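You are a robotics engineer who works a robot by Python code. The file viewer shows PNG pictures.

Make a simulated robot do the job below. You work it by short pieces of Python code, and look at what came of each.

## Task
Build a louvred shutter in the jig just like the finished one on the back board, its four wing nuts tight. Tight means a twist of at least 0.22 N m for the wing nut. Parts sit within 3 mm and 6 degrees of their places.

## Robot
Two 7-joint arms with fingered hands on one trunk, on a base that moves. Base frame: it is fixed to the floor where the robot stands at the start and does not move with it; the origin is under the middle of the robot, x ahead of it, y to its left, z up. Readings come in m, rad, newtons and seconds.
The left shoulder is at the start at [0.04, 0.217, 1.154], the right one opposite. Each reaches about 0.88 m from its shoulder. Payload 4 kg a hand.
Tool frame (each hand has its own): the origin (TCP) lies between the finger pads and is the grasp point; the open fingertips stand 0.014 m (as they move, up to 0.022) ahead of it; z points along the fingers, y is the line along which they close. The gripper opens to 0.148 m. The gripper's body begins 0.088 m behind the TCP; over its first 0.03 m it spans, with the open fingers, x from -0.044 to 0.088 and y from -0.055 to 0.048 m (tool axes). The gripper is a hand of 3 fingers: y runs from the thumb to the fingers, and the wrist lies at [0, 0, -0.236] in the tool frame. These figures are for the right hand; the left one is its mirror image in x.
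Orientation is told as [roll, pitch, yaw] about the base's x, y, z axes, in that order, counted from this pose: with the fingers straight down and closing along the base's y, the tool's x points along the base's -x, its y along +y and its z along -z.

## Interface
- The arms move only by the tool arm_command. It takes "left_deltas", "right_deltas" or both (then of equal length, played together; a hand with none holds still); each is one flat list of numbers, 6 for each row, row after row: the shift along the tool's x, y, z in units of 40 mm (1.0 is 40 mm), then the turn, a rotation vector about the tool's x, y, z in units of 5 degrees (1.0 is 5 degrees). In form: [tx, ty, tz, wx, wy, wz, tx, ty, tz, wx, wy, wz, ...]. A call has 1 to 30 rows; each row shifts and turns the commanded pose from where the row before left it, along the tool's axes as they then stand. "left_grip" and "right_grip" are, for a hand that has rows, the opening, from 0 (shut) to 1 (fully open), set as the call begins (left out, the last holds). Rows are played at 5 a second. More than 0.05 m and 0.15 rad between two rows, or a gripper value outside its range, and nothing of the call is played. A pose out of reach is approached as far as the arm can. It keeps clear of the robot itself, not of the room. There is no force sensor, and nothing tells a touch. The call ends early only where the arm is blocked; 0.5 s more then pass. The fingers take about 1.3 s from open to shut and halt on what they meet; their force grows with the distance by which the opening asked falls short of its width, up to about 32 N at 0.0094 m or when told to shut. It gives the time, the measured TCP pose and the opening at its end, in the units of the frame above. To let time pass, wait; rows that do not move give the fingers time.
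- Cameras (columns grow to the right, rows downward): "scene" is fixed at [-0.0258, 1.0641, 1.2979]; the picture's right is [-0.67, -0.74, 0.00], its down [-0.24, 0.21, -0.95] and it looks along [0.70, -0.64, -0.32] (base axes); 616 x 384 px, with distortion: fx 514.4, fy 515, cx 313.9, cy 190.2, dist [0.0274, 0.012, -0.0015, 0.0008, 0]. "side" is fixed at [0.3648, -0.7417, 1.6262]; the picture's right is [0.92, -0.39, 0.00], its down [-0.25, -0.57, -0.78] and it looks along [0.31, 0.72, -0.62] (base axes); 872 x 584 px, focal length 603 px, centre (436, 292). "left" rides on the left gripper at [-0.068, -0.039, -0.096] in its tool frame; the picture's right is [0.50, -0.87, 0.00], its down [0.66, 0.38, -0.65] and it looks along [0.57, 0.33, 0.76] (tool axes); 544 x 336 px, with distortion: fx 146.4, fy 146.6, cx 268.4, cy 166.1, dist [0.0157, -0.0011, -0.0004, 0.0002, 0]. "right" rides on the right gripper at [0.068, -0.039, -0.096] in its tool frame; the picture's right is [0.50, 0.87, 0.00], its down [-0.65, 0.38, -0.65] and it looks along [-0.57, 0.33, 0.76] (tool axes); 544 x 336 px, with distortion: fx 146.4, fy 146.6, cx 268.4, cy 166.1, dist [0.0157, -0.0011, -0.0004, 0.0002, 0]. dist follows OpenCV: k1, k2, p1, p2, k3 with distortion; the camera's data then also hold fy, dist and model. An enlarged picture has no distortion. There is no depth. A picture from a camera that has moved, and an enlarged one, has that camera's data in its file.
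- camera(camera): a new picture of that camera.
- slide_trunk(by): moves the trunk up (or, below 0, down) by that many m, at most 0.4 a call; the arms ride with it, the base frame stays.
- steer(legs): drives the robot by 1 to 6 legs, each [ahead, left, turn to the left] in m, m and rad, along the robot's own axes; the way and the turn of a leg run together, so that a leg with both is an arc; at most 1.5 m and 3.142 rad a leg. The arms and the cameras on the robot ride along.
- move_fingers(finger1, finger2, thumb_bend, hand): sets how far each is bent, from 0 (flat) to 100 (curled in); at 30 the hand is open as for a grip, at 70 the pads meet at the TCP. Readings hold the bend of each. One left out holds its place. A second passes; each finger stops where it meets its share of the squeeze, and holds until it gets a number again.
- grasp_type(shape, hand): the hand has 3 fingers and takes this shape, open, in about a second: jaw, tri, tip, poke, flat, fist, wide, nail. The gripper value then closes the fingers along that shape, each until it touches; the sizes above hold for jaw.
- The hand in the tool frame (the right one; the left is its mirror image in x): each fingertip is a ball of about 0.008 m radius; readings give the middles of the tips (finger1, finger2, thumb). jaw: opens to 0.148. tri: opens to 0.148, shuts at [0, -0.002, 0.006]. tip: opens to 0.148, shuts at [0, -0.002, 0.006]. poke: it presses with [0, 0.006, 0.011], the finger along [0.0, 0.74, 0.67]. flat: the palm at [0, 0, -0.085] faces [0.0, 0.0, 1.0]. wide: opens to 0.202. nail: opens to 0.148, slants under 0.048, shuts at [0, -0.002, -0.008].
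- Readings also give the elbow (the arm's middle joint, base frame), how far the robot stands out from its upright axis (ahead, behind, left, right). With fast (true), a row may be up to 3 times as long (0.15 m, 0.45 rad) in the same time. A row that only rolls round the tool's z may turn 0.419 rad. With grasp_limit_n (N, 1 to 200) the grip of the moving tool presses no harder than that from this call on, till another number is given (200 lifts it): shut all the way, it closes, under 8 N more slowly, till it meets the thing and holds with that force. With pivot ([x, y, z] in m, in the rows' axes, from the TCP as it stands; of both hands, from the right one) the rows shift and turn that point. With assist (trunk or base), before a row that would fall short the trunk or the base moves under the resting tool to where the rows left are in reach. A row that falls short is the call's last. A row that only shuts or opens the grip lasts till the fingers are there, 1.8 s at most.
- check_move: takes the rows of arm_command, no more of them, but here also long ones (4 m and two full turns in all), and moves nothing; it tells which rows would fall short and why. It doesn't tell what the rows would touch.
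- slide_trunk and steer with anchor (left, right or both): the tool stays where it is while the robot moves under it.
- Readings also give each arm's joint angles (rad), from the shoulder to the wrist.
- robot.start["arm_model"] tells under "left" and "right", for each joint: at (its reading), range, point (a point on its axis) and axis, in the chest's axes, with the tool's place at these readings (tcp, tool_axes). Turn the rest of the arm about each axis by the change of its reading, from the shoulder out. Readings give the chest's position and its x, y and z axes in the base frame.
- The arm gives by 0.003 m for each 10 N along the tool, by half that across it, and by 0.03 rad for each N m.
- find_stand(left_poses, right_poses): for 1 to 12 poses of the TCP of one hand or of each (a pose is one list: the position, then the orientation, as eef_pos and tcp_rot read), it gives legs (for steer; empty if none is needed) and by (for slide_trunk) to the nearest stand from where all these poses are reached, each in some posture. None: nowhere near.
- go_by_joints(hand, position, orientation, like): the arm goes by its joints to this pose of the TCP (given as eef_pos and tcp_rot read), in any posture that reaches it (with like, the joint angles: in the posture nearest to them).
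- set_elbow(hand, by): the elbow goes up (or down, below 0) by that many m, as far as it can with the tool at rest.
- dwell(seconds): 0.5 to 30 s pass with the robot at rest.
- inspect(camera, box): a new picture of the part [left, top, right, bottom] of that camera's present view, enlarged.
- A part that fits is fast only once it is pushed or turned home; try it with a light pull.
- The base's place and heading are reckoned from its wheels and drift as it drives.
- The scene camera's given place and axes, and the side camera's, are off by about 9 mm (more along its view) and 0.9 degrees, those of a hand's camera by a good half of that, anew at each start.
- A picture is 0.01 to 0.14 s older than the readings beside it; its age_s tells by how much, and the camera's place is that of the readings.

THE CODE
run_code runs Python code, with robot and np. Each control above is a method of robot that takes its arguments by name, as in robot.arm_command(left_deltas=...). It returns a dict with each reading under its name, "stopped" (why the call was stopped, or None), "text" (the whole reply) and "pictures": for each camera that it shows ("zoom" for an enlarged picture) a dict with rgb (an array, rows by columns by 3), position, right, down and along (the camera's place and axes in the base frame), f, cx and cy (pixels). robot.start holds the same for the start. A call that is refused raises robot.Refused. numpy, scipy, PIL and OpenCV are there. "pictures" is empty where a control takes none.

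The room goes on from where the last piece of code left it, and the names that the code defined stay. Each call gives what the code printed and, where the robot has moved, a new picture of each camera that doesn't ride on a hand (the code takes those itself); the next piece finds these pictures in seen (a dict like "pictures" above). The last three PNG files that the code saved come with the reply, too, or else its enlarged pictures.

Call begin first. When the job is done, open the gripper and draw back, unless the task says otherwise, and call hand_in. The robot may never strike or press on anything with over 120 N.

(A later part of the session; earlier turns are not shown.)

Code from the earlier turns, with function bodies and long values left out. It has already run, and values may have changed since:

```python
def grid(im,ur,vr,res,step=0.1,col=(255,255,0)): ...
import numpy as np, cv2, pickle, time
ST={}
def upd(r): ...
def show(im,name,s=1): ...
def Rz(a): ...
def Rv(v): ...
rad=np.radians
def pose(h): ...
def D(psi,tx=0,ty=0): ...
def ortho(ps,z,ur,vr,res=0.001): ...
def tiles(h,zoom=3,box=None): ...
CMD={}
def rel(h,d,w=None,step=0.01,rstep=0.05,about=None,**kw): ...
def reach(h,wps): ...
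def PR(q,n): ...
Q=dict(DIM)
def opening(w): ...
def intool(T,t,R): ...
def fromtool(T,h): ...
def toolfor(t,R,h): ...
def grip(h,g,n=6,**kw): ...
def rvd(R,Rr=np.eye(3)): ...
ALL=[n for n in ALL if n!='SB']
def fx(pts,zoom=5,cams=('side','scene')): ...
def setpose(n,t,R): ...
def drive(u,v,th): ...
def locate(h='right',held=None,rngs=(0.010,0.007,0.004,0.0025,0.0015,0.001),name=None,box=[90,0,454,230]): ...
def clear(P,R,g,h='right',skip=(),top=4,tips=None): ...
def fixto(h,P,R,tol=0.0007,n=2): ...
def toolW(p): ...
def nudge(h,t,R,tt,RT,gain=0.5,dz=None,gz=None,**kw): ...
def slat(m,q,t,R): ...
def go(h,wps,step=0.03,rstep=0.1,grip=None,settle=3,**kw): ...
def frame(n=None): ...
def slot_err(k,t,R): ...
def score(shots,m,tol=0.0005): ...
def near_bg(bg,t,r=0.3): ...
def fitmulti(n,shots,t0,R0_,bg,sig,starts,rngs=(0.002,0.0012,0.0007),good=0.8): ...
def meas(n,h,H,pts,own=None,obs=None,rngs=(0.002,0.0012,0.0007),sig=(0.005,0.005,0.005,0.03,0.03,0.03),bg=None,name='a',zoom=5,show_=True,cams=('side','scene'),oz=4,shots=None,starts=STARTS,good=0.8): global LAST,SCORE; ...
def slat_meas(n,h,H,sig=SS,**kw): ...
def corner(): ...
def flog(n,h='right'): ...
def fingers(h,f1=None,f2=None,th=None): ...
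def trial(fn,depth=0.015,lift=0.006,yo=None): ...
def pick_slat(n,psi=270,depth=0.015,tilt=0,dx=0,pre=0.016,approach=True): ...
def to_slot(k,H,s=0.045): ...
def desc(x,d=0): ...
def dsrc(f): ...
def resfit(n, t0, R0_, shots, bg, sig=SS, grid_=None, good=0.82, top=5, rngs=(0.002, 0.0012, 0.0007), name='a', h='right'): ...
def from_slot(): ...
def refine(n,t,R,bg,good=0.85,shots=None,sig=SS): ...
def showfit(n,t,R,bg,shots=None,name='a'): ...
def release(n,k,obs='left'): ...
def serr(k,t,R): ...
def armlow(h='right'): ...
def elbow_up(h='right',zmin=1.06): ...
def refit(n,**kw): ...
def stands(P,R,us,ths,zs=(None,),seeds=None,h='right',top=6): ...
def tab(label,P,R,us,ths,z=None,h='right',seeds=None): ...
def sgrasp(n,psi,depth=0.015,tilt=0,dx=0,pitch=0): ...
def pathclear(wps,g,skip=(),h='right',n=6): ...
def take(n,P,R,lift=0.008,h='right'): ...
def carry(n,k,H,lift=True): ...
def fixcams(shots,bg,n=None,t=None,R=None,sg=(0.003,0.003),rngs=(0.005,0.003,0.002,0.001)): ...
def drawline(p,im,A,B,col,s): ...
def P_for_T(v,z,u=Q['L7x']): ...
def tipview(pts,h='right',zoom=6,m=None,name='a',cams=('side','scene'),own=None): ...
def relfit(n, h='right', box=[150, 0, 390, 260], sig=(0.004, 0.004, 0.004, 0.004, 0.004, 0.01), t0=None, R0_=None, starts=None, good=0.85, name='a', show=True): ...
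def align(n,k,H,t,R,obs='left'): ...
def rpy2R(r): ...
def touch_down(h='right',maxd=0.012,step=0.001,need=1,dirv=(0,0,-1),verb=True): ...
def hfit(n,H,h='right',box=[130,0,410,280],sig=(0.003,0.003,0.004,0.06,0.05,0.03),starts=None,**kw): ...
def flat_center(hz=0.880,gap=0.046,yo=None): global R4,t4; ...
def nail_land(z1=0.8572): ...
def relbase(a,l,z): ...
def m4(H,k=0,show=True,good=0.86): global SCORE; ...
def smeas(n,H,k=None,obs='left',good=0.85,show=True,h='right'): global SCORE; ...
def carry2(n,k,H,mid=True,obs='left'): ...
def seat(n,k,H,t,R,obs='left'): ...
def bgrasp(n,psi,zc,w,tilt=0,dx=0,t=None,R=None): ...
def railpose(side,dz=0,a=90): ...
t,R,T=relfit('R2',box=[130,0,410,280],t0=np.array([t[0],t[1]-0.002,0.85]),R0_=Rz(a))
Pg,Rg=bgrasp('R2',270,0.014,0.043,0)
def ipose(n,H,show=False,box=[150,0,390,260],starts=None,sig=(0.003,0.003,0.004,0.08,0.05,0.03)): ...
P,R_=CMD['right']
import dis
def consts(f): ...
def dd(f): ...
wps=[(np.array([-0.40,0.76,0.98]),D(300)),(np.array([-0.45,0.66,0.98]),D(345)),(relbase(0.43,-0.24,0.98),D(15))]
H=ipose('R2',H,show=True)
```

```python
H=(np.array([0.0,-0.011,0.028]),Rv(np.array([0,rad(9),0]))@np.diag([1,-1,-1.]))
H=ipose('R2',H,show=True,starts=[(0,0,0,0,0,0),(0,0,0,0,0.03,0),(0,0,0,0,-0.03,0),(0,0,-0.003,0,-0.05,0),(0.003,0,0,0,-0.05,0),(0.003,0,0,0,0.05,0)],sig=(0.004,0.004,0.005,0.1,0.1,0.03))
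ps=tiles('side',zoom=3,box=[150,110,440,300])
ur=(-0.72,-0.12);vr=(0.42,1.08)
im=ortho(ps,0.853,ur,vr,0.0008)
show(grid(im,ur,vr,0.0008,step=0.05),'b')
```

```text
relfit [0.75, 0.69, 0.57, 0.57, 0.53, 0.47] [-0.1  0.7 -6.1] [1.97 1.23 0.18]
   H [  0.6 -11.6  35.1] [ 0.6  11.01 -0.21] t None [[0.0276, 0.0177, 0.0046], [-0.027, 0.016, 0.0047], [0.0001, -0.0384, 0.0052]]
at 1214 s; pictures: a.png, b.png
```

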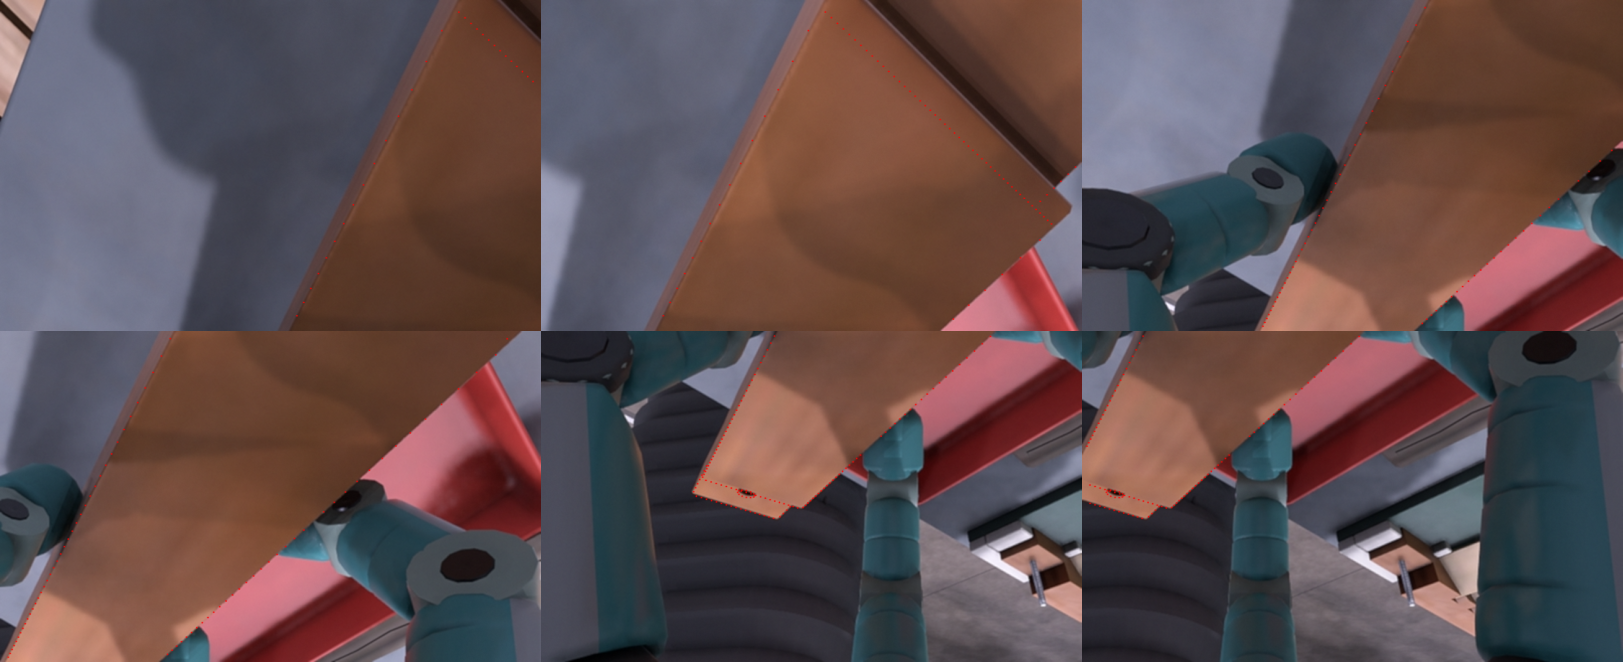

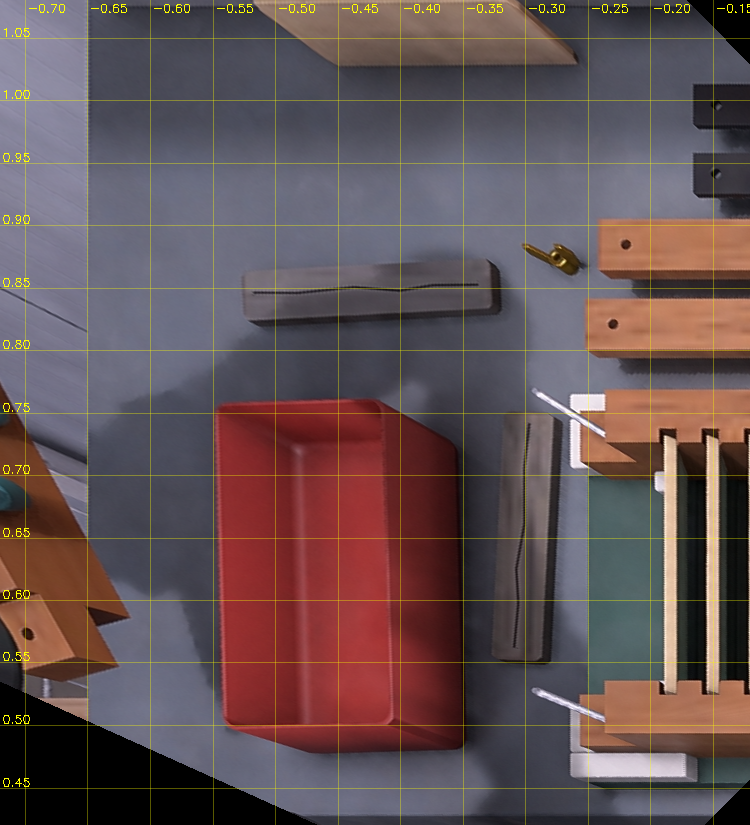

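```python
H=(np.array([0.003,-0.0113,0.032]),Rv(np.array([0,rad(11),0]))@np.diag([1,-1,-1.]))
tt,RT=fromtool(pose('right'),H); print(tt,rvd(RT))
w1=toolfor(np.array([-0.572,0.635,0.925]),Rz(rad(95)),H)
w2=toolfor(np.array([-0.572,0.635,0.866]),Rz(rad(95)),H)
print(reach('right',[w1,w2]),clear(*w2,opening(0.055)))
go('right',[w1,w2],step=0.012,rstep=0.05)
H=ipose('R2',H,show=True,starts=[(0,0,0,0,0,0),(0,0,0,0,0.03,0),(0,0,0,0,-0.03,0),(0,0,-0.003,0,-0.05,0),(0.003,0,0,0,-0.05,0),(0.004,0,-0.003,0,0,0),(-0.004,0,-0.003,0,0,0)],sig=(0.004,0.004,0.005,0.1,0.1,0.03))
t,R=fromtool(pose('right'),H);print(t,rvd(R),[np.round((t+R@np.array([x,y,0]))[2],4) for x in (-0.089,0.089) for y in (-0.021,0.021)])
```

```text
[-0.5217  0.6166  0.9459] [  9.69  -7.79 104.56]
(True, 'every row is in reach') [('bench', 26.5), ('tray', 34.3), ('mat', 284.3), ('jig', 289.6)]
  relfit [0.88, 0.73, 0.71] [-1.4  1.2 -1.8] [0.08 1.24 0.11]
   H [  3.5 -12.1  34.4] [ 1.18 11.14 -0.27] t None [[0.0276, 0.0177, 0.0046], [-0.027, 0.016, 0.0047], [0.0001, -0.0384, 0.0052]]
[-0.5729  0.6346  0.8608] [ 1.03  0.89 94.9 ] [np.float64(0.8602), np.float64(0.8611), np.float64(0.8606), np.float64(0.8615)]
at 1217 s; pictures: scene, side, a.png
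```

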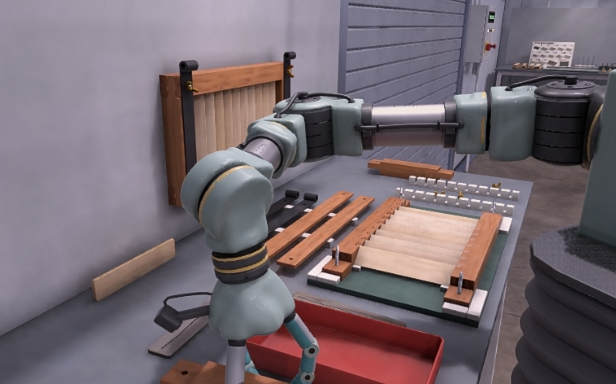

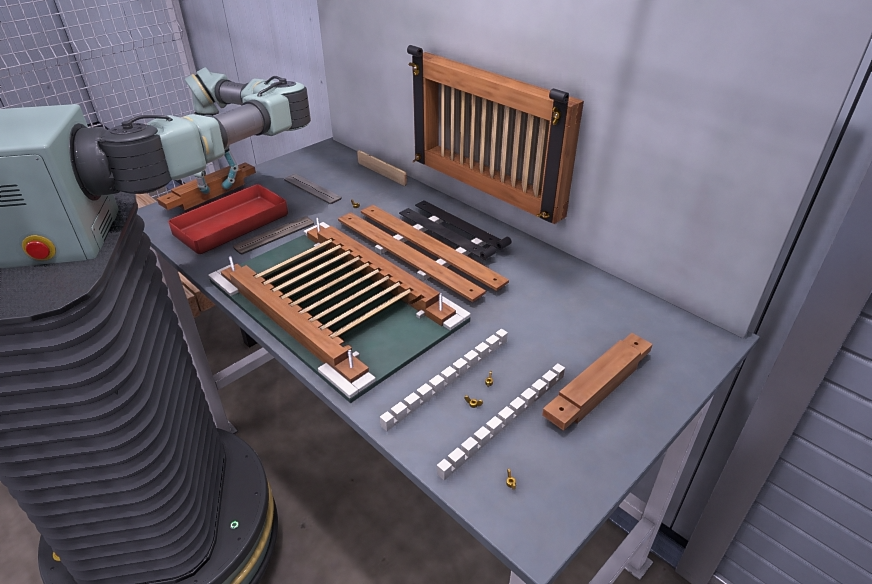

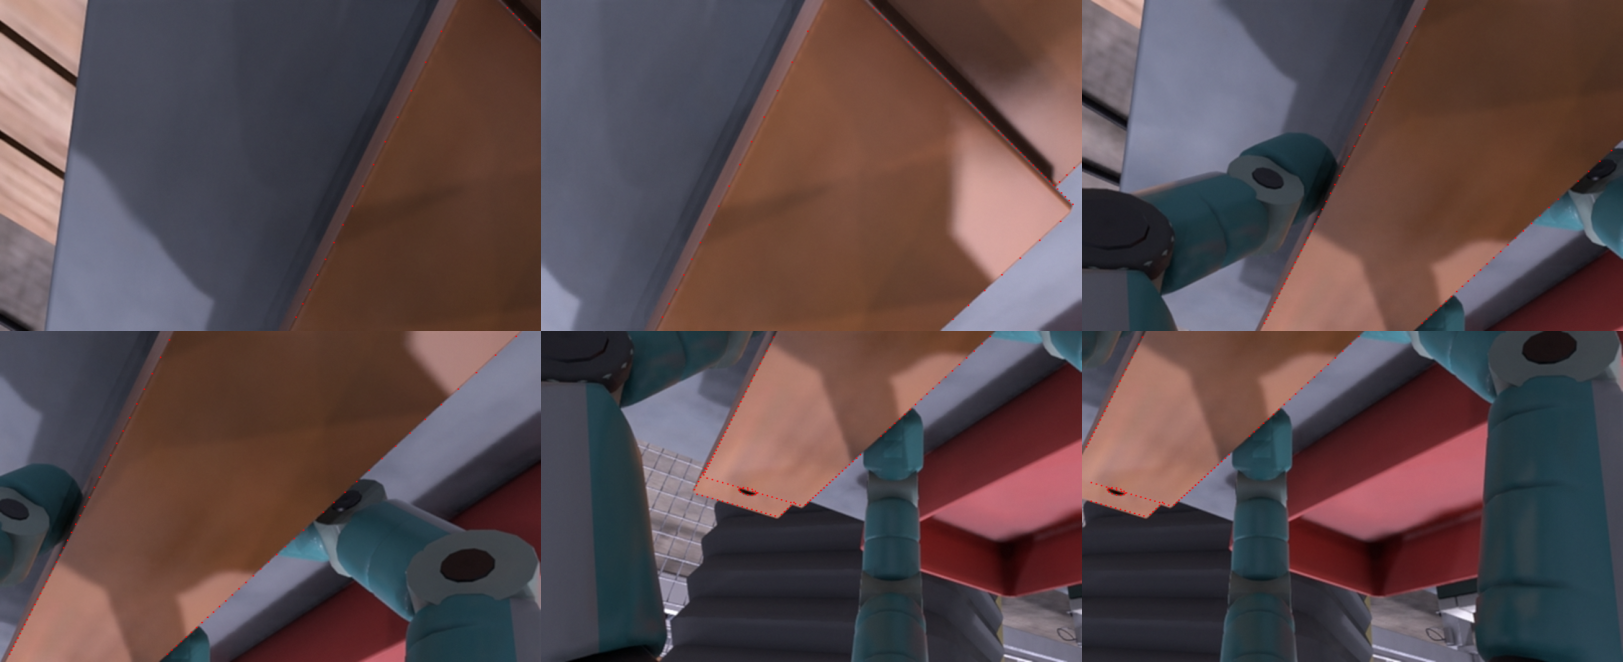

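```python
rel('right',(0,0,-0.0115),step=0.004)
print({k:v for k,v in ST.items() if 'right' in k and ('bend' in k or 'finger' in k or 'thumb' in k)})
grip('right',opening(0.056),n=6)
print({k:v for k,v in ST.items() if 'right' in k and ('bend' in k or 'finger' in k or 'thumb' in k)})
t,R,T=relfit('R2',box=[150,0,390,260],t0=np.array([t[0],t[1],0.8495]),R0_=Rz(rad(95)),show=False)
setpose('R2',np.array([t[0],t[1],0.8495]),Rz(np.arctan2(R[1,0],R[0,0])))
Pg,Rg=bgrasp('R2',0,0.014,0.043,0)
go('right',[(Pg+np.array([0,0,0.015]),Rg)],step=0.008,rstep=0.04)
go('right',[(Pg,Rg)],step=0.006)
fixto('right',Pg,Rg,n=1)
H=intool((Pg,Rg),*PR(Q,'R2'))
H=ipose('R2',H,show=True)
dd(fingers); dd(grip)
```

```text
{'right_bend': [57.0, 57.0, 54.0], 'right_fingertips': [[0.0276, 0.0177, 0.0046], [-0.0264, 0.0164, 0.0053], [0.0001, -0.0384, 0.0052]]}
grip 0.0798 [[0.0408, 0.0242, 0.0048], [-0.041, 0.0241, 0.0048], [0.0001, -0.0488, 0.0049]] [-2.4 -0.8 -0.9] [-0.  -0.  -4.5]
{'right_bend': [49.0, 49.0, 48.0], 'right_fingertips': [[0.0408, 0.0242, 0.0048], [-0.041, 0.0241, 0.0048], [0.0001, -0.0488, 0.0049]]}
  relfit [0.89] [-0.4  0.5  0.5] [ 0.04  0.33 -0.17]
fixto [-0.6 -0.5  0.1] [-4.7 -3.4  0.5]
  relfit [0.8, 0.79, 0.78, 0.78, 0.77] [-1.1 -0.   0.5] [0.08 0.55 0.18]
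   H [ -0.9 -10.2  20.5] [ 0.37  0.08 -0.24] t None [[0.0408, 0.0242, 0.0048], [-0.041, 0.0241, 0.0048], [0.0001, -0.0488, 0.0049]]
fingers dict f1, f2 th ('finger1', 'finger2', 'thumb_bend') () items|self () k v =>k, v; v k float v () =>a; =>k; =>v; upd robot move_fingers () 'hand' h a () () =>r; print 'fingers' ST h '_bend' + np round|self np array|self ST h '_fingertips' + () 1000 * 1 () tolist|self () () r =>v; =>k;
grip play h 0 6 * n * g 0 ('grip', 'settle') kw () =>r; print 'grip' ST h '_opening' + ST h '_fingertips' + dev h () () () r
at 1225 s; pictures: scene, side, a.png
```

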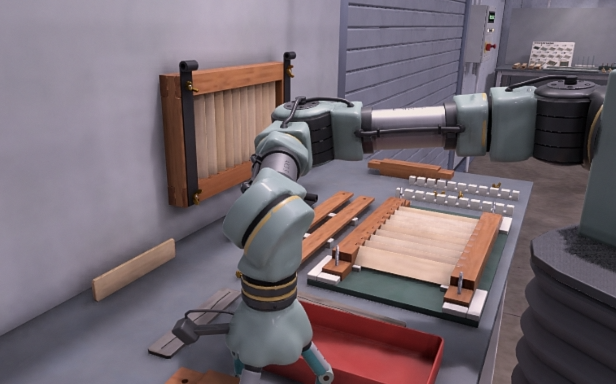

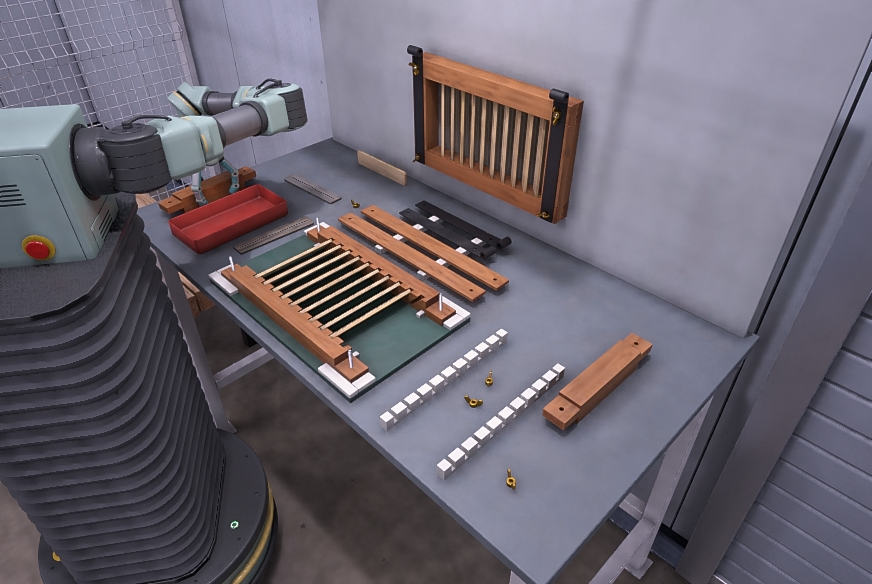

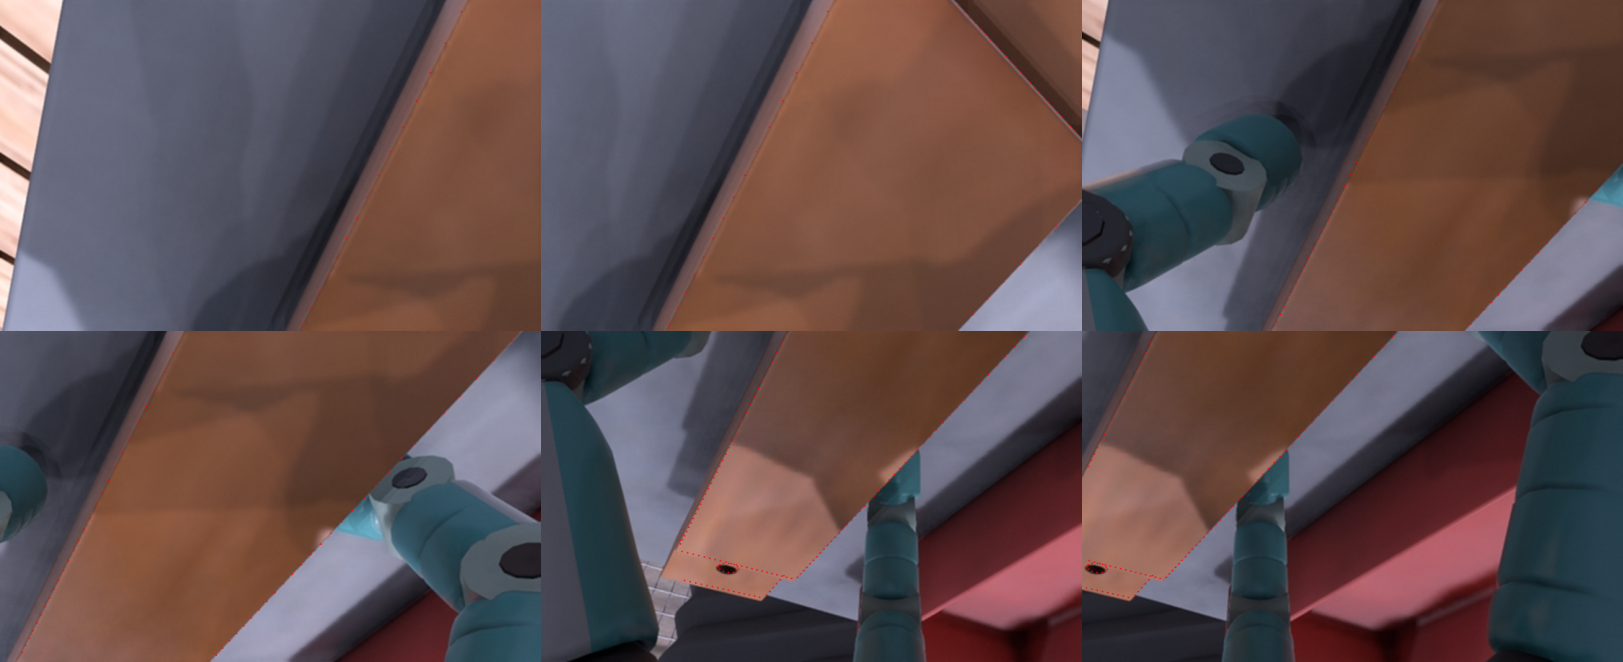

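```python
if 'R2' in ALL: ALL.remove('R2')
fingers('right',53.3,53.3,52)
fingers('right',None,None,58)
H=ipose('R2',H)
rel('right',(0,0,0.012),step=0.004)
H=ipose('R2',H)
def shake():
    P,R_=CMD['right']
    go('right',[(P+np.array([0.0,0.03,0.004]),Rz(rad(-12))@R_),(P+np.array([0.0,-0.02,0.0]),Rz(rad(8))@R_),(P,R_)],step=0.012,rstep=0.06)
shake(); H=ipose('R2',H)
shake(); H=ipose('R2',H,show=True)
print(ST['right_bend'])
```

```text
fingers [53.0, 53.0, 52.0] [[34.4, 19.9, 6.6], [-34.2, 20.4, 6.0], [-0.1, -41.0, 5.7]]
fingers [52.0, 52.0, 57.0] [[35.5, 21.5, 4.6], [-33.6, 21.2, 6.3], [-0.1, -32.9, 7.3]]
  relfit [0.4, 0.39, 0.35, 0.35, 0.34] [0.1 0.8 1.2] [-0.52 -0.36  0.1 ]
   H [-1.  -9.5 20.2] [ 0.12 -0.49 -0.32] t None [[0.0355, 0.0215, 0.0046], [-0.0336, 0.0212, 0.0063], [-0.0001, -0.0329, 0.0073]]
  relfit [0.41, 0.38, 0.27, 0.25, 0.19] [1.2 1.4 0.3] [ 0.44  0.28 -0.45]
   H [ -1.  -10.3  20.5] [ 0.37 -0.02  0.02] t None [[0.0355, 0.0215, 0.0046], [-0.0351, 0.0212, 0.0056], [-0.0001, -0.0329, 0.0073]]
  relfit [0.44, 0.43, 0.38, 0.37, 0.36] [ 1.2  0.4 -0.3] [-0.65 -0.48 -0.02]
   H [-0.8 -9.9 21.9] [ 0.04 -0.63  0.08] t None [[0.0355, 0.0215, 0.0046], [-0.0351, 0.0212, 0.0056], [-0.0001, -0.0329, 0.0073]]
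  relfit [0.44, 0.44, 0.39, 0.38, 0.35] [0.5 0.4 0.4] [0.09 0.04 0.03]
   H [ -0.9 -10.   21.3] [ 0.07 -0.38  0.06] t None [[0.0355, 0.0215, 0.0046], [-0.0351, 0.0212, 0.0056], [-0.0001, -0.0329, 0.0073]]
[53.0, 52.0, 57.0]
at 1235 s; pictures: scene, side, a.png
```

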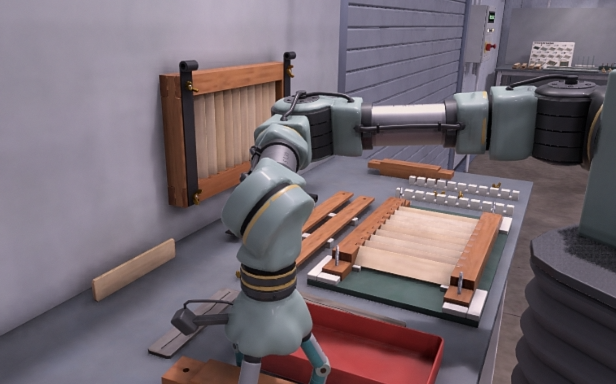

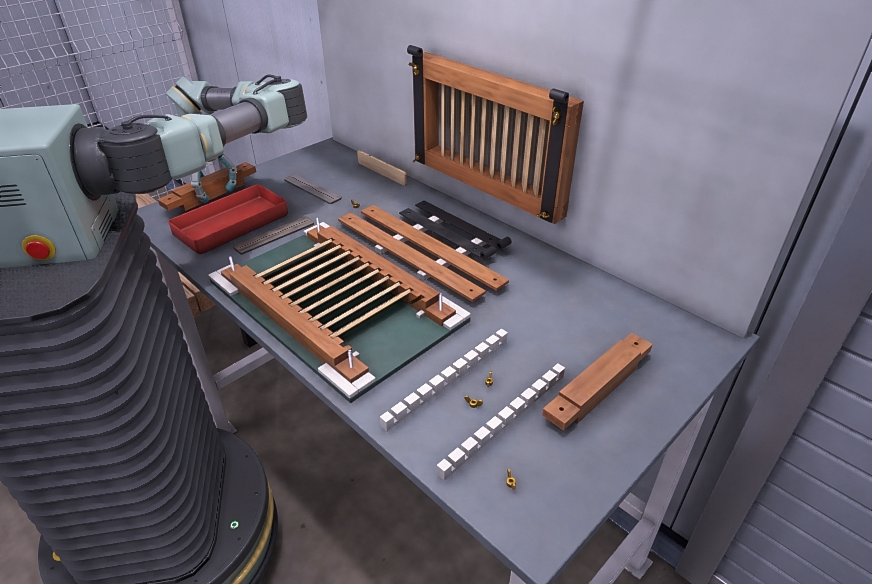

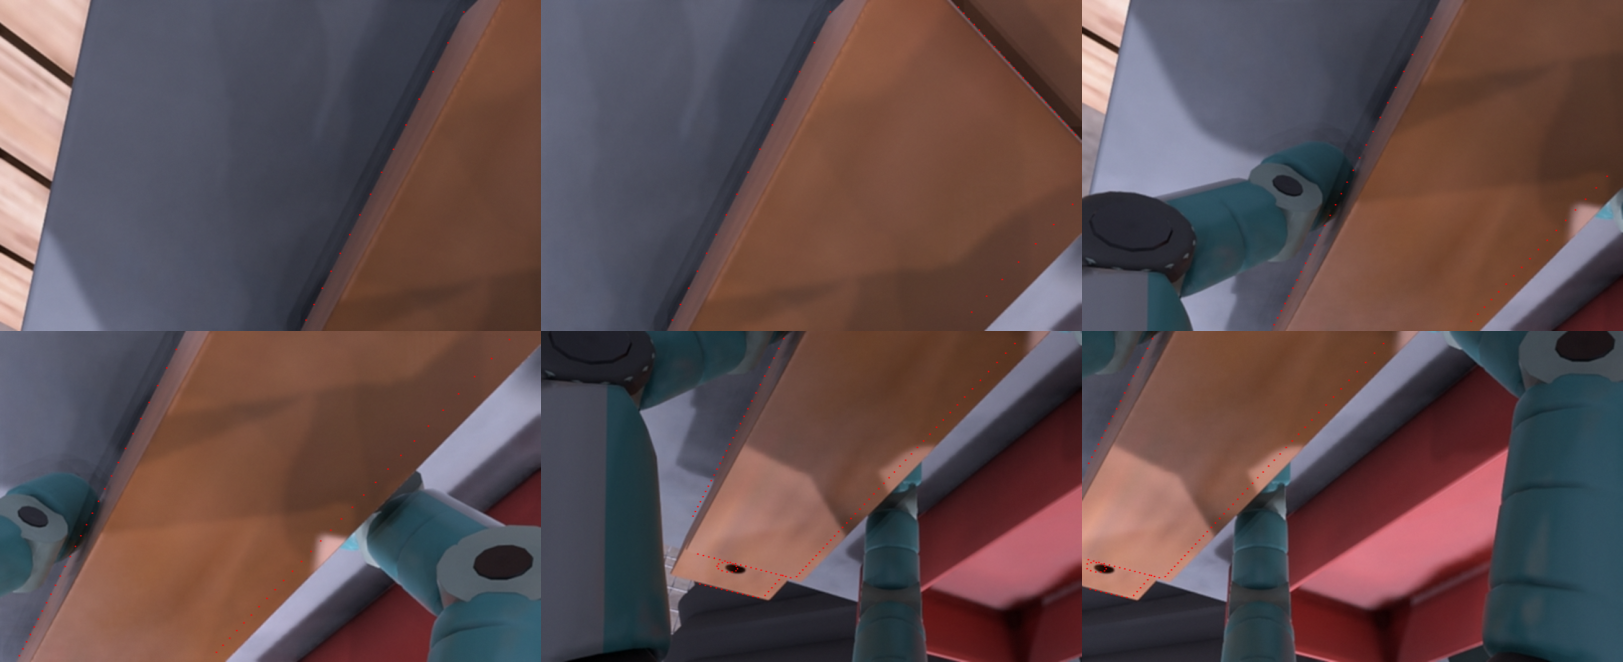

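```python
H=(np.array([-0.001,-0.006,0.021]),np.diag([1,-1,-1.]))
H=ipose('R2',H)
shake(); shake(); upd(robot.dwell(seconds=3)); H=ipose('R2',H,show=True)
t,R=fromtool(pose('right'),H);print(t,rvd(R))
```

```text
relfit [0.9] [0.3 0.5 0.5] [ 0.27 -0.67  0.07]
   H [-0.9 -6.3 20.3] [-0.69  0.38 -0.06] t None [[0.0355, 0.0215, 0.0046], [-0.0351, 0.0212, 0.0056], [-0.0001, -0.0329, 0.0073]]
  relfit [0.74, 0.74, 0.73, 0.51, 0.37] [2.9 0.1 1.4] [ 1.53 -5.37  0.35]
   H [-1.1 -5.  18.3] [-6.18  1.45 -0.51] t None [[0.0355, 0.0215, 0.0046], [-0.0351, 0.0212, 0.0056], [-0.0001, -0.0329, 0.0073]]
[-0.5694  0.6361  0.8632] [-3.27 -6.54 95.18]
at 1244 s; pictures: scene, side, a.png
```

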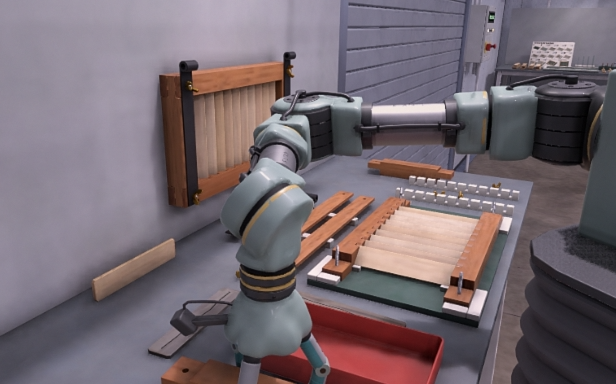

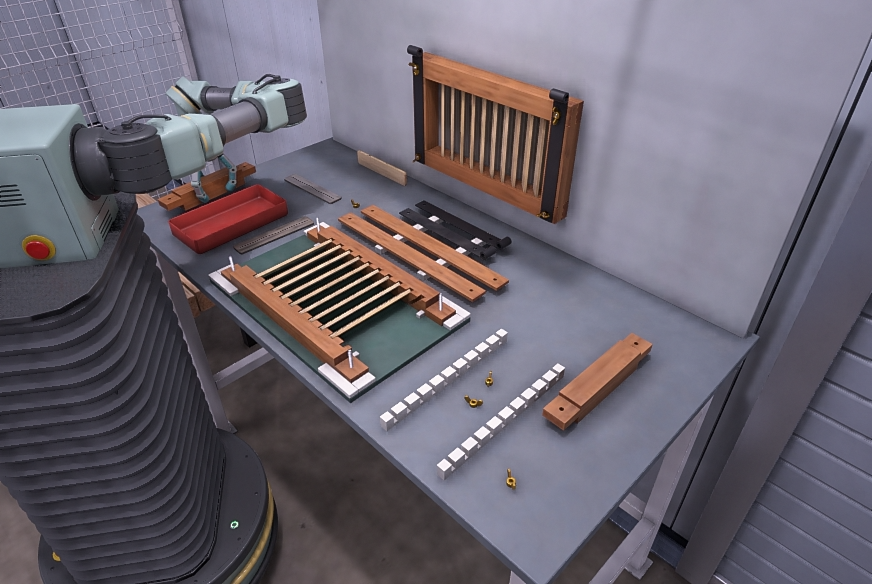

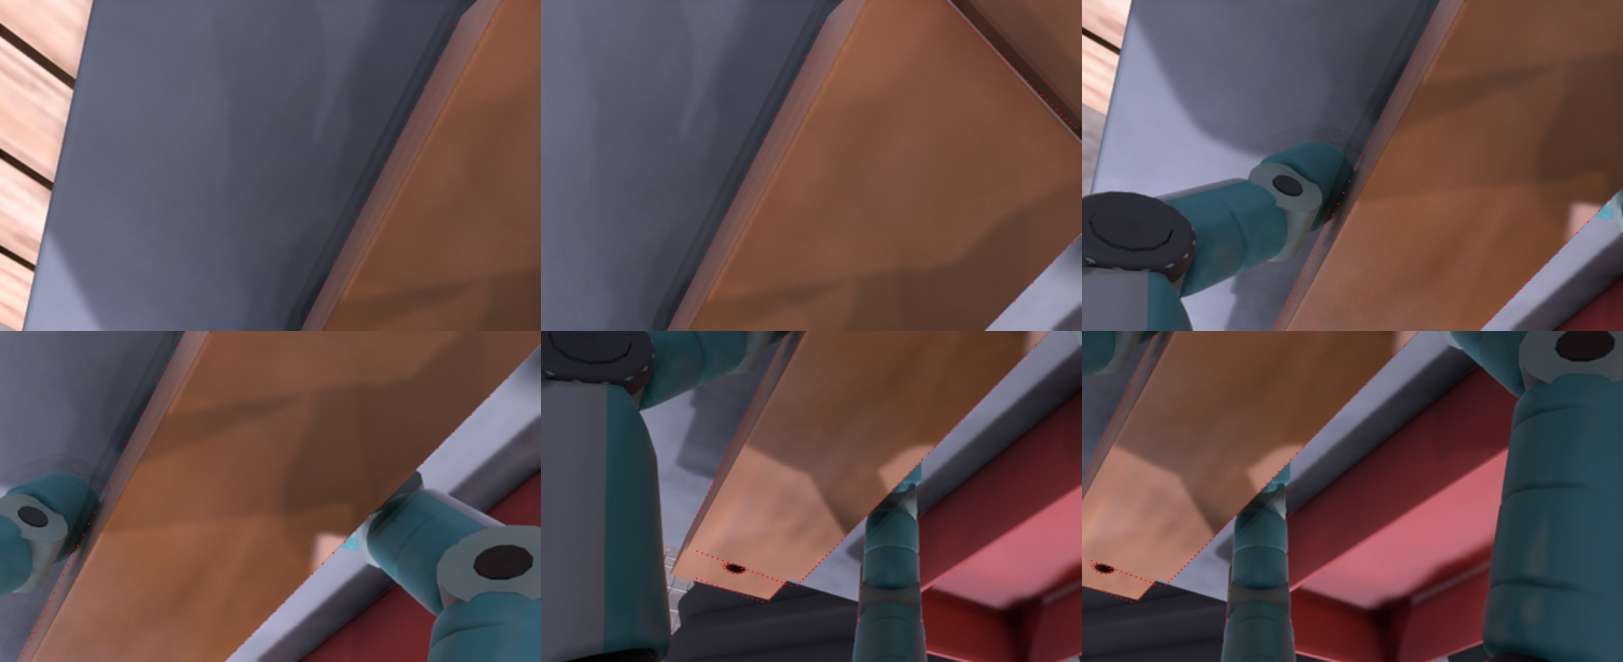

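```python
H=(np.array([-0.0009,-0.0063,0.0203]),Rv(rad(np.array([-0.69,0.38,-0.06])))@np.diag([1,-1,-1.]))
P,R_=CMD['right']
go('right',[(np.array([P[0],P[1],0.975]),R_)],step=0.01,settle=0)
go('right',[(relbase(0.44,-0.26,0.98),D(15))],step=0.012,rstep=0.05)
print(ST['right_fingertips'])
drive(-0.26,0.16,0)
print(ST['right_fingertips'],pose('right'),pose('left'))
_=locate('left',name='a')
```

```text
[[0.0355, 0.0215, 0.0046], [-0.0351, 0.0212, 0.0056], [-0.0001, -0.0329, 0.0073]]
base [-0.257  0.162 -0.678] None []
[[0.0355, 0.0215, 0.0046], [-0.0351, 0.0212, 0.0056], [-0.0001, -0.0329, 0.0073]] (array([0.0039, 0.5992, 0.9781]), array([[ 0.6521,  0.7581,  0.0036],
       [ 0.7581, -0.6522, -0.0004],
       [ 0.002 ,  0.003 , -1.    ]])) (array([-0.6335,  0.4901,  1.0297]), array([[ 0.2727,  0.9621,  0.0012],
       [ 0.9621, -0.2727,  0.0007],
       [ 0.001 ,  0.001 , -1.    ]]))
locate n 48 med 0.15 shift [ 1.16 -0.54  0.17] base [-0.2553  0.1614 -0.5035]
at 1253 s; pictures: scene, side, a.png
```

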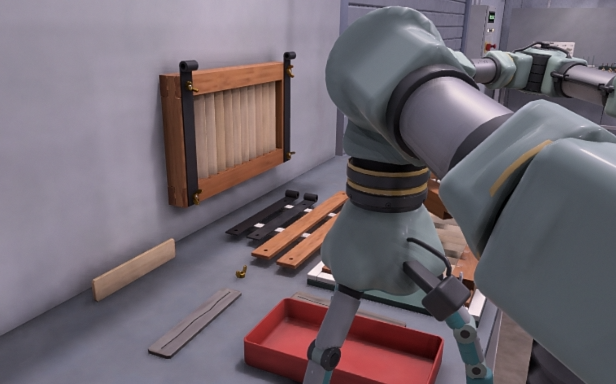

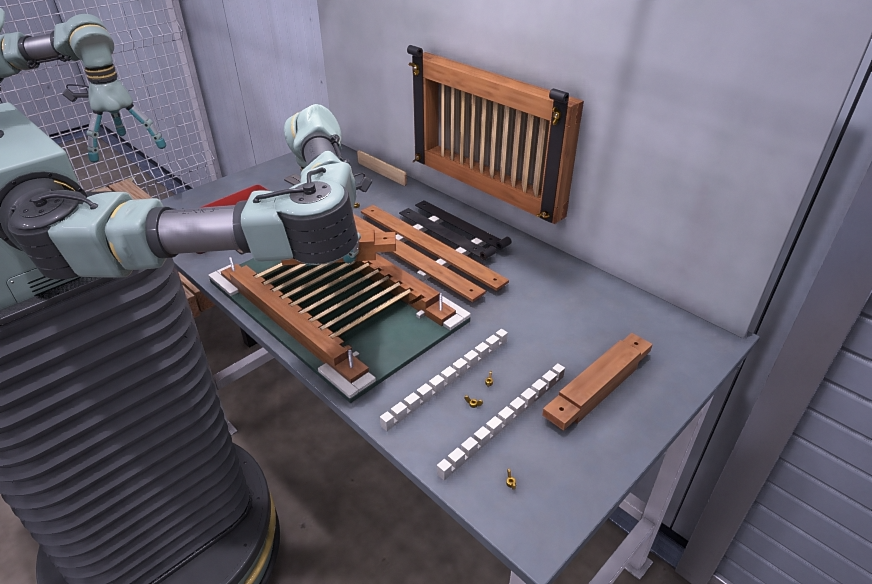

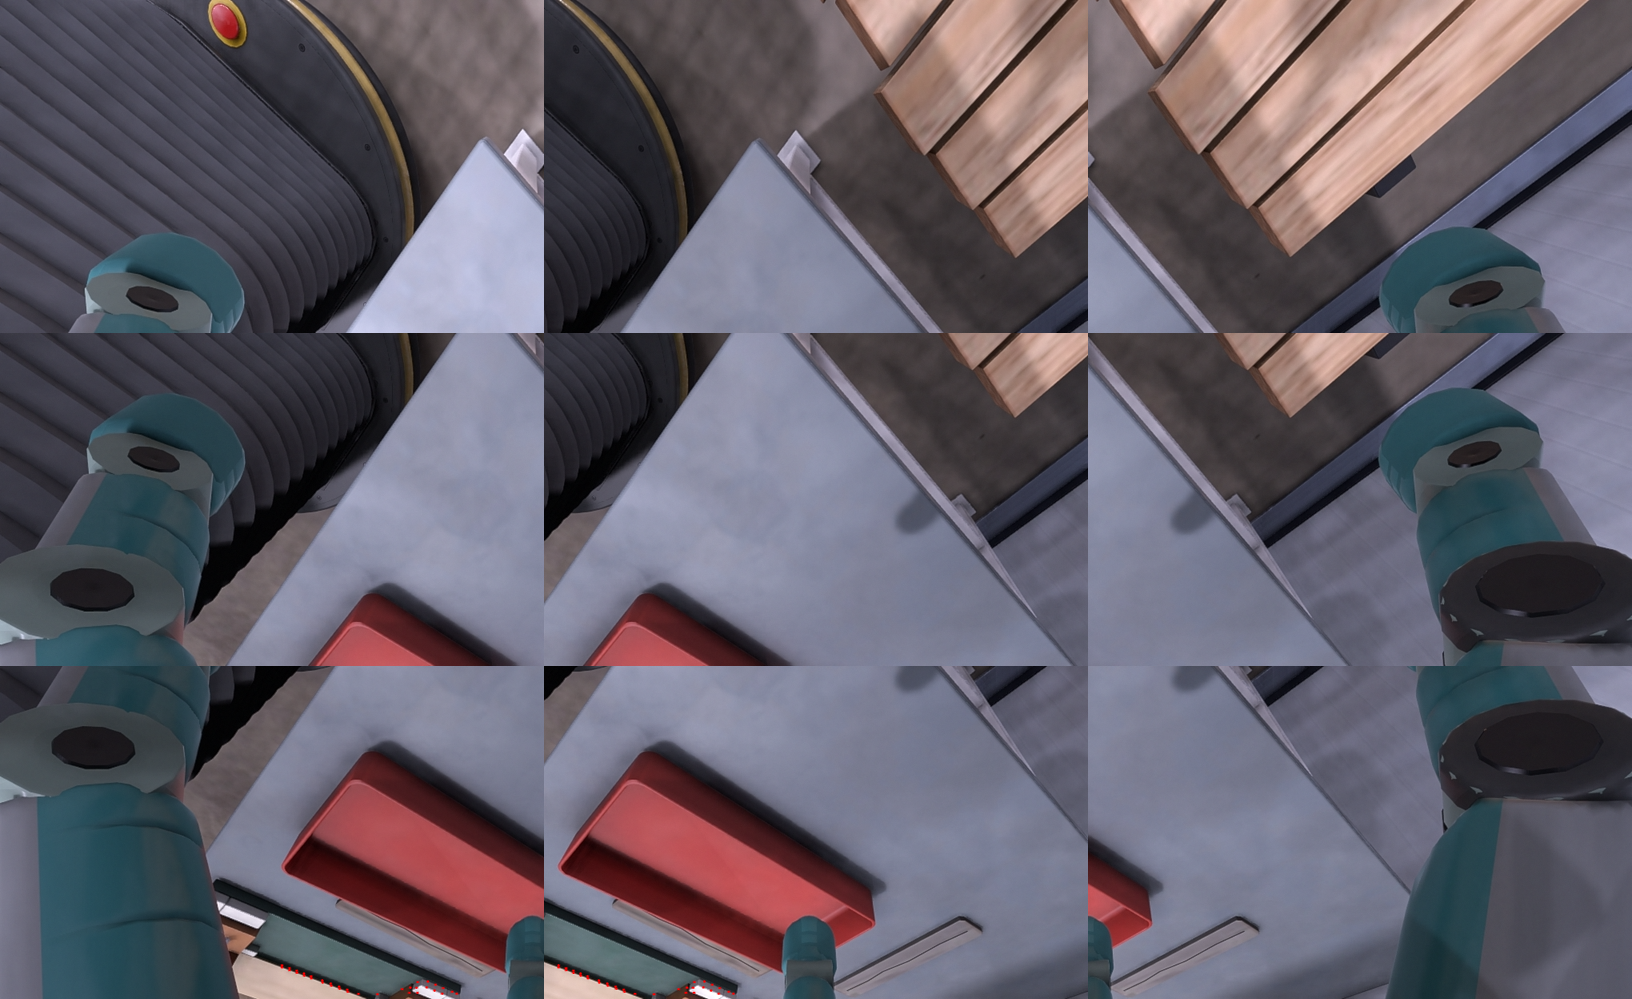

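```python
_=locate('right',held=('R2','right',H))
def railpose(side,dz=0,a=90): return np.array([side*0.1981,0.5997,0.8617+dz]),Rz(rad(a))
wr=[toolfor(*railpose(-1,0.085),H),toolfor(*railpose(-1,0.056),H)]
wl=[(np.array([-0.39,0.55,0.985]),D(305))]
print(reach('right',wr),reach('left',wl))
go('right',wr,step=0.015,rstep=0.06)
go('left',wl)
print(ST['right_elbow'],ST['right_joint angles'],ST['right_fingertips'],ST['left_joint angles'])
RP=[(-0.12,0,0.0),(0.12,0,0.0),(0,0,0.0),(-0.12,0,-0.035),(0.12,0,-0.035)]
def gmeas(n,H,pts,obs='left',own=(130,0,410,280),good=0.85,show=True,h='right',sig=(0.003,0.003,0.003,0.03,0.02,0.02),cams=('side','scene'),bg=None):
    bg=bg or frame(n)
    t,R=meas(n,h,H,pts,own=(h,list(own)),obs=obs,bg=bg,show_=False,rngs=(0.003,0.0015,0.0007),good=good,starts=[(0,0,0,0,0,0)],sig=sig,cams=cams)
    fixcams(LAST,bg,n,t,R)
    o=[s for s in LAST if s[0]['cam']==h][0][0]
    t0,Ra=fromtool(toolW(o),H)
    a=refine(n,t0,Ra,bg,good,sig=sig)
    if a[0]<good:
        b=refine(n,t,R,bg,good,sig=sig)
        if b[0]>a[0]: a=b
    globals()['SCORE']=a[0]; t,R=a[1],a[2]
    H1=intool(toolW(o),t,R)
    print('  in hand',np.round(H1[0]*1000,1),rvd(H1[1]@np.diag([1.,-1,-1])),ST[h+'_fingertips'])
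    if show: showfit(n,t,R,bg)
    return t,R,H1
def herr(t,R,tt,RT,hx,hz):
    e=[(t+R@np.array([s*hx,0,hz]))-(tt+RT@np.array([s*hx,0,hz])) for s in (-1,1)]
    print('  hole errors mm',np.round(e[0]*1000,1),np.round(e[1]*1000,1),'rot',rvd(RT.T@R))
    return np.array(e)
t,R,H1=gmeas('R2',H,RP)
e=herr(t,R,*railpose(-1),0.11,0.0176)
```

```text
locate n 1118 med 0.09 shift [-1.59  1.99 -0.13] base [-0.2569  0.1634 -0.6309]
(True, 'every row is in reach') (True, 'every row is in reach')
[0.5227, 0.1293, 1.1947] [1.635, 0.415, -1.662, 1.899, -2.086, 1.78, -0.648] [[0.0355, 0.0215, 0.0046], [-0.0351, 0.0212, 0.0056], [-0.0001, -0.0329, 0.0073]] [1.733, 0.651, -1.6, 2.178, -2.019, 1.874, 1.55]
  score [np.float64(0.72)]
    right bg score 0.72 -> 0.72 [-3.6 -1.   0.9  1.5 -5.6  1.9]
    left bg score 0.77 -> 0.77 [ 0.8 -0.7  0.1  0.2  0.9 -0.9]
  refined 0.633
  refined 0.646
  in hand [-0.8 -4.6 20.6] [-0.63  0.45  0.34] [[0.0355, 0.0215, 0.0046], [-0.0351, 0.0212, 0.0056], [-0.0001, -0.0329, 0.0073]]
  hole errors mm [-2.7  3.5 52.4] [-0.3  3.5 52.7] rot [-0.19 -0.08 -0.63]
at 1261 s; pictures: scene, side, a.png
```

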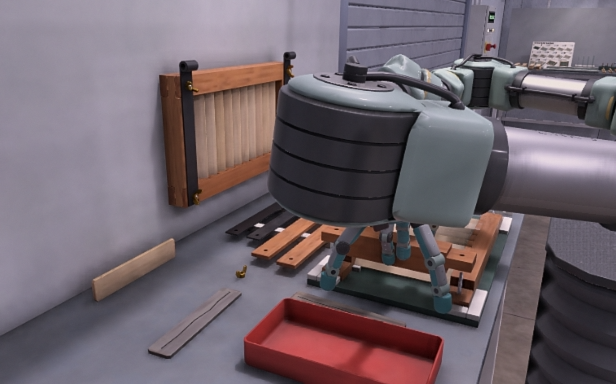

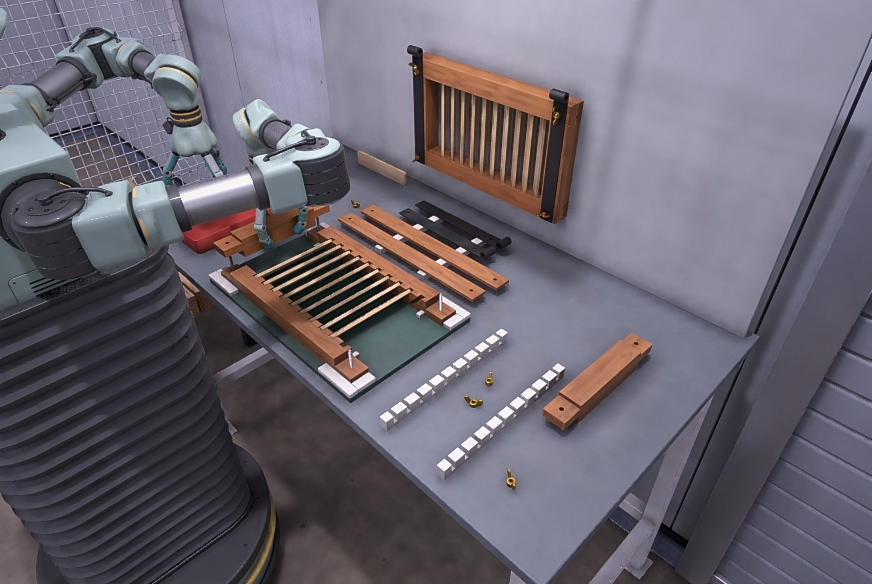

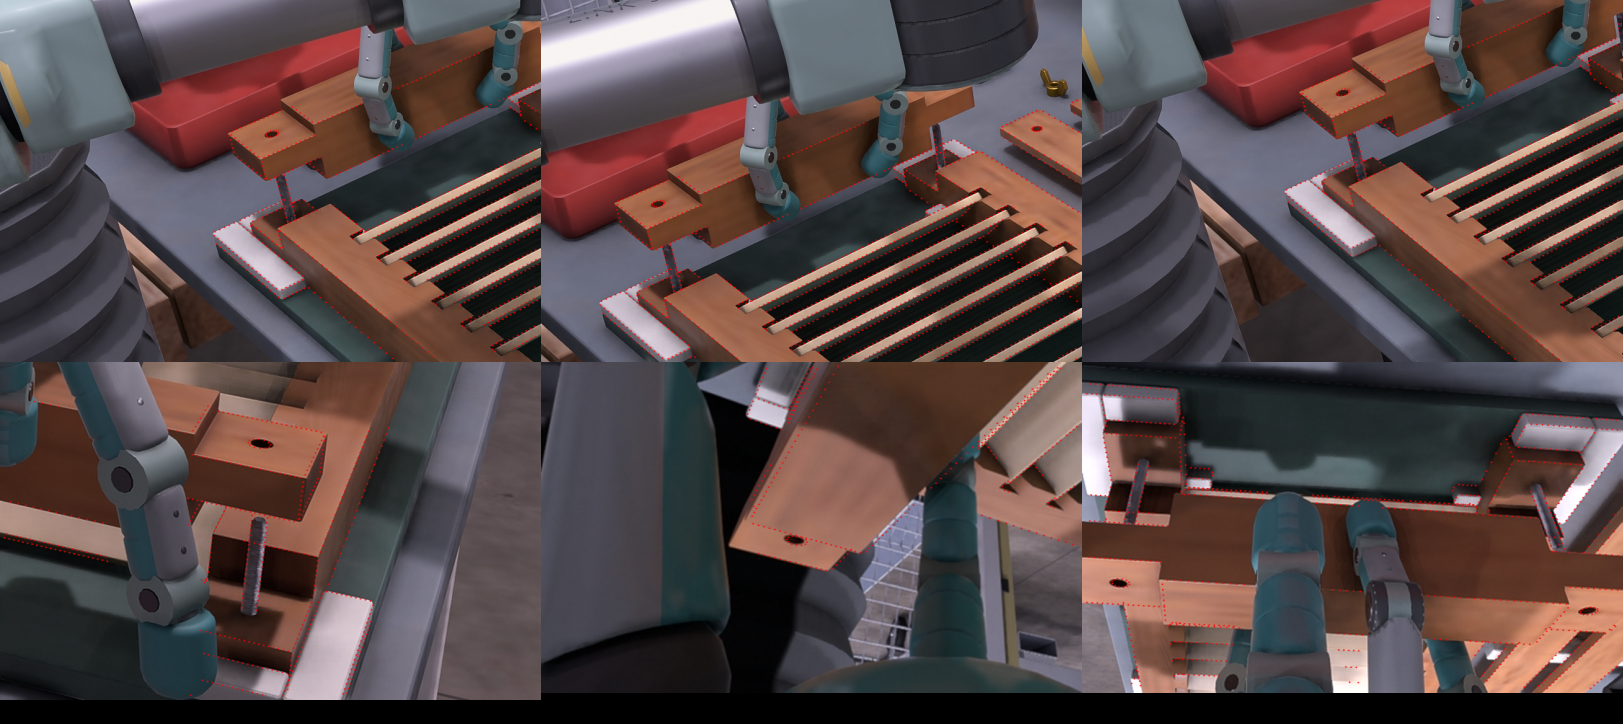

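```python
bg=frame('R2')
sh=[s for s in LAST if s[0]['cam']!='right']
a=refine('R2',t,R,bg,0.85,shots=sh,sig=(0.003,0.003,0.003,0.03,0.02,0.02))
e=herr(a[1],a[2],*railpose(-1),0.11,0.0176)
for c in ('side','scene','left'):
    s1=[s for s in LAST if s[0]['cam']==c]
    b=refine('R2',a[1],a[2],bg,0.85,shots=s1,sig=(0.003,0.003,0.003,0.03,0.02,0.02)); print(c); herr(b[1],b[2],*railpose(-1),0.11,0.0176)
showfit('R2',a[1],a[2],bg,shots=sh)
print(fromtool(pose('right'),H)[0],a[1])
```

```text
refined 0.897
  hole errors mm [-2.4  2.5 52.4] [-0.6  2.5 52.7] rot [-0.26 -0.08 -0.47]
  refined 0.903
side
  hole errors mm [-1.2  1.9 53.3] [-0.6  1.9 52.8] rot [ 0.05  0.14 -0.14]
  refined 0.941
scene
  hole errors mm [-0.4  2.7 51.6] [ 1.2  2.7 50.8] rot [-0.37  0.19 -0.43]
  refined 0.908
left
  hole errors mm [-2.8  2.5 52.7] [-0.5  2.5 52.8] rot [-0.42 -0.02 -0.6 ]
[-0.2001  0.6042  0.9146] [-0.1995  0.6022  0.9143]
at 1261 s; pictures: a.png
```

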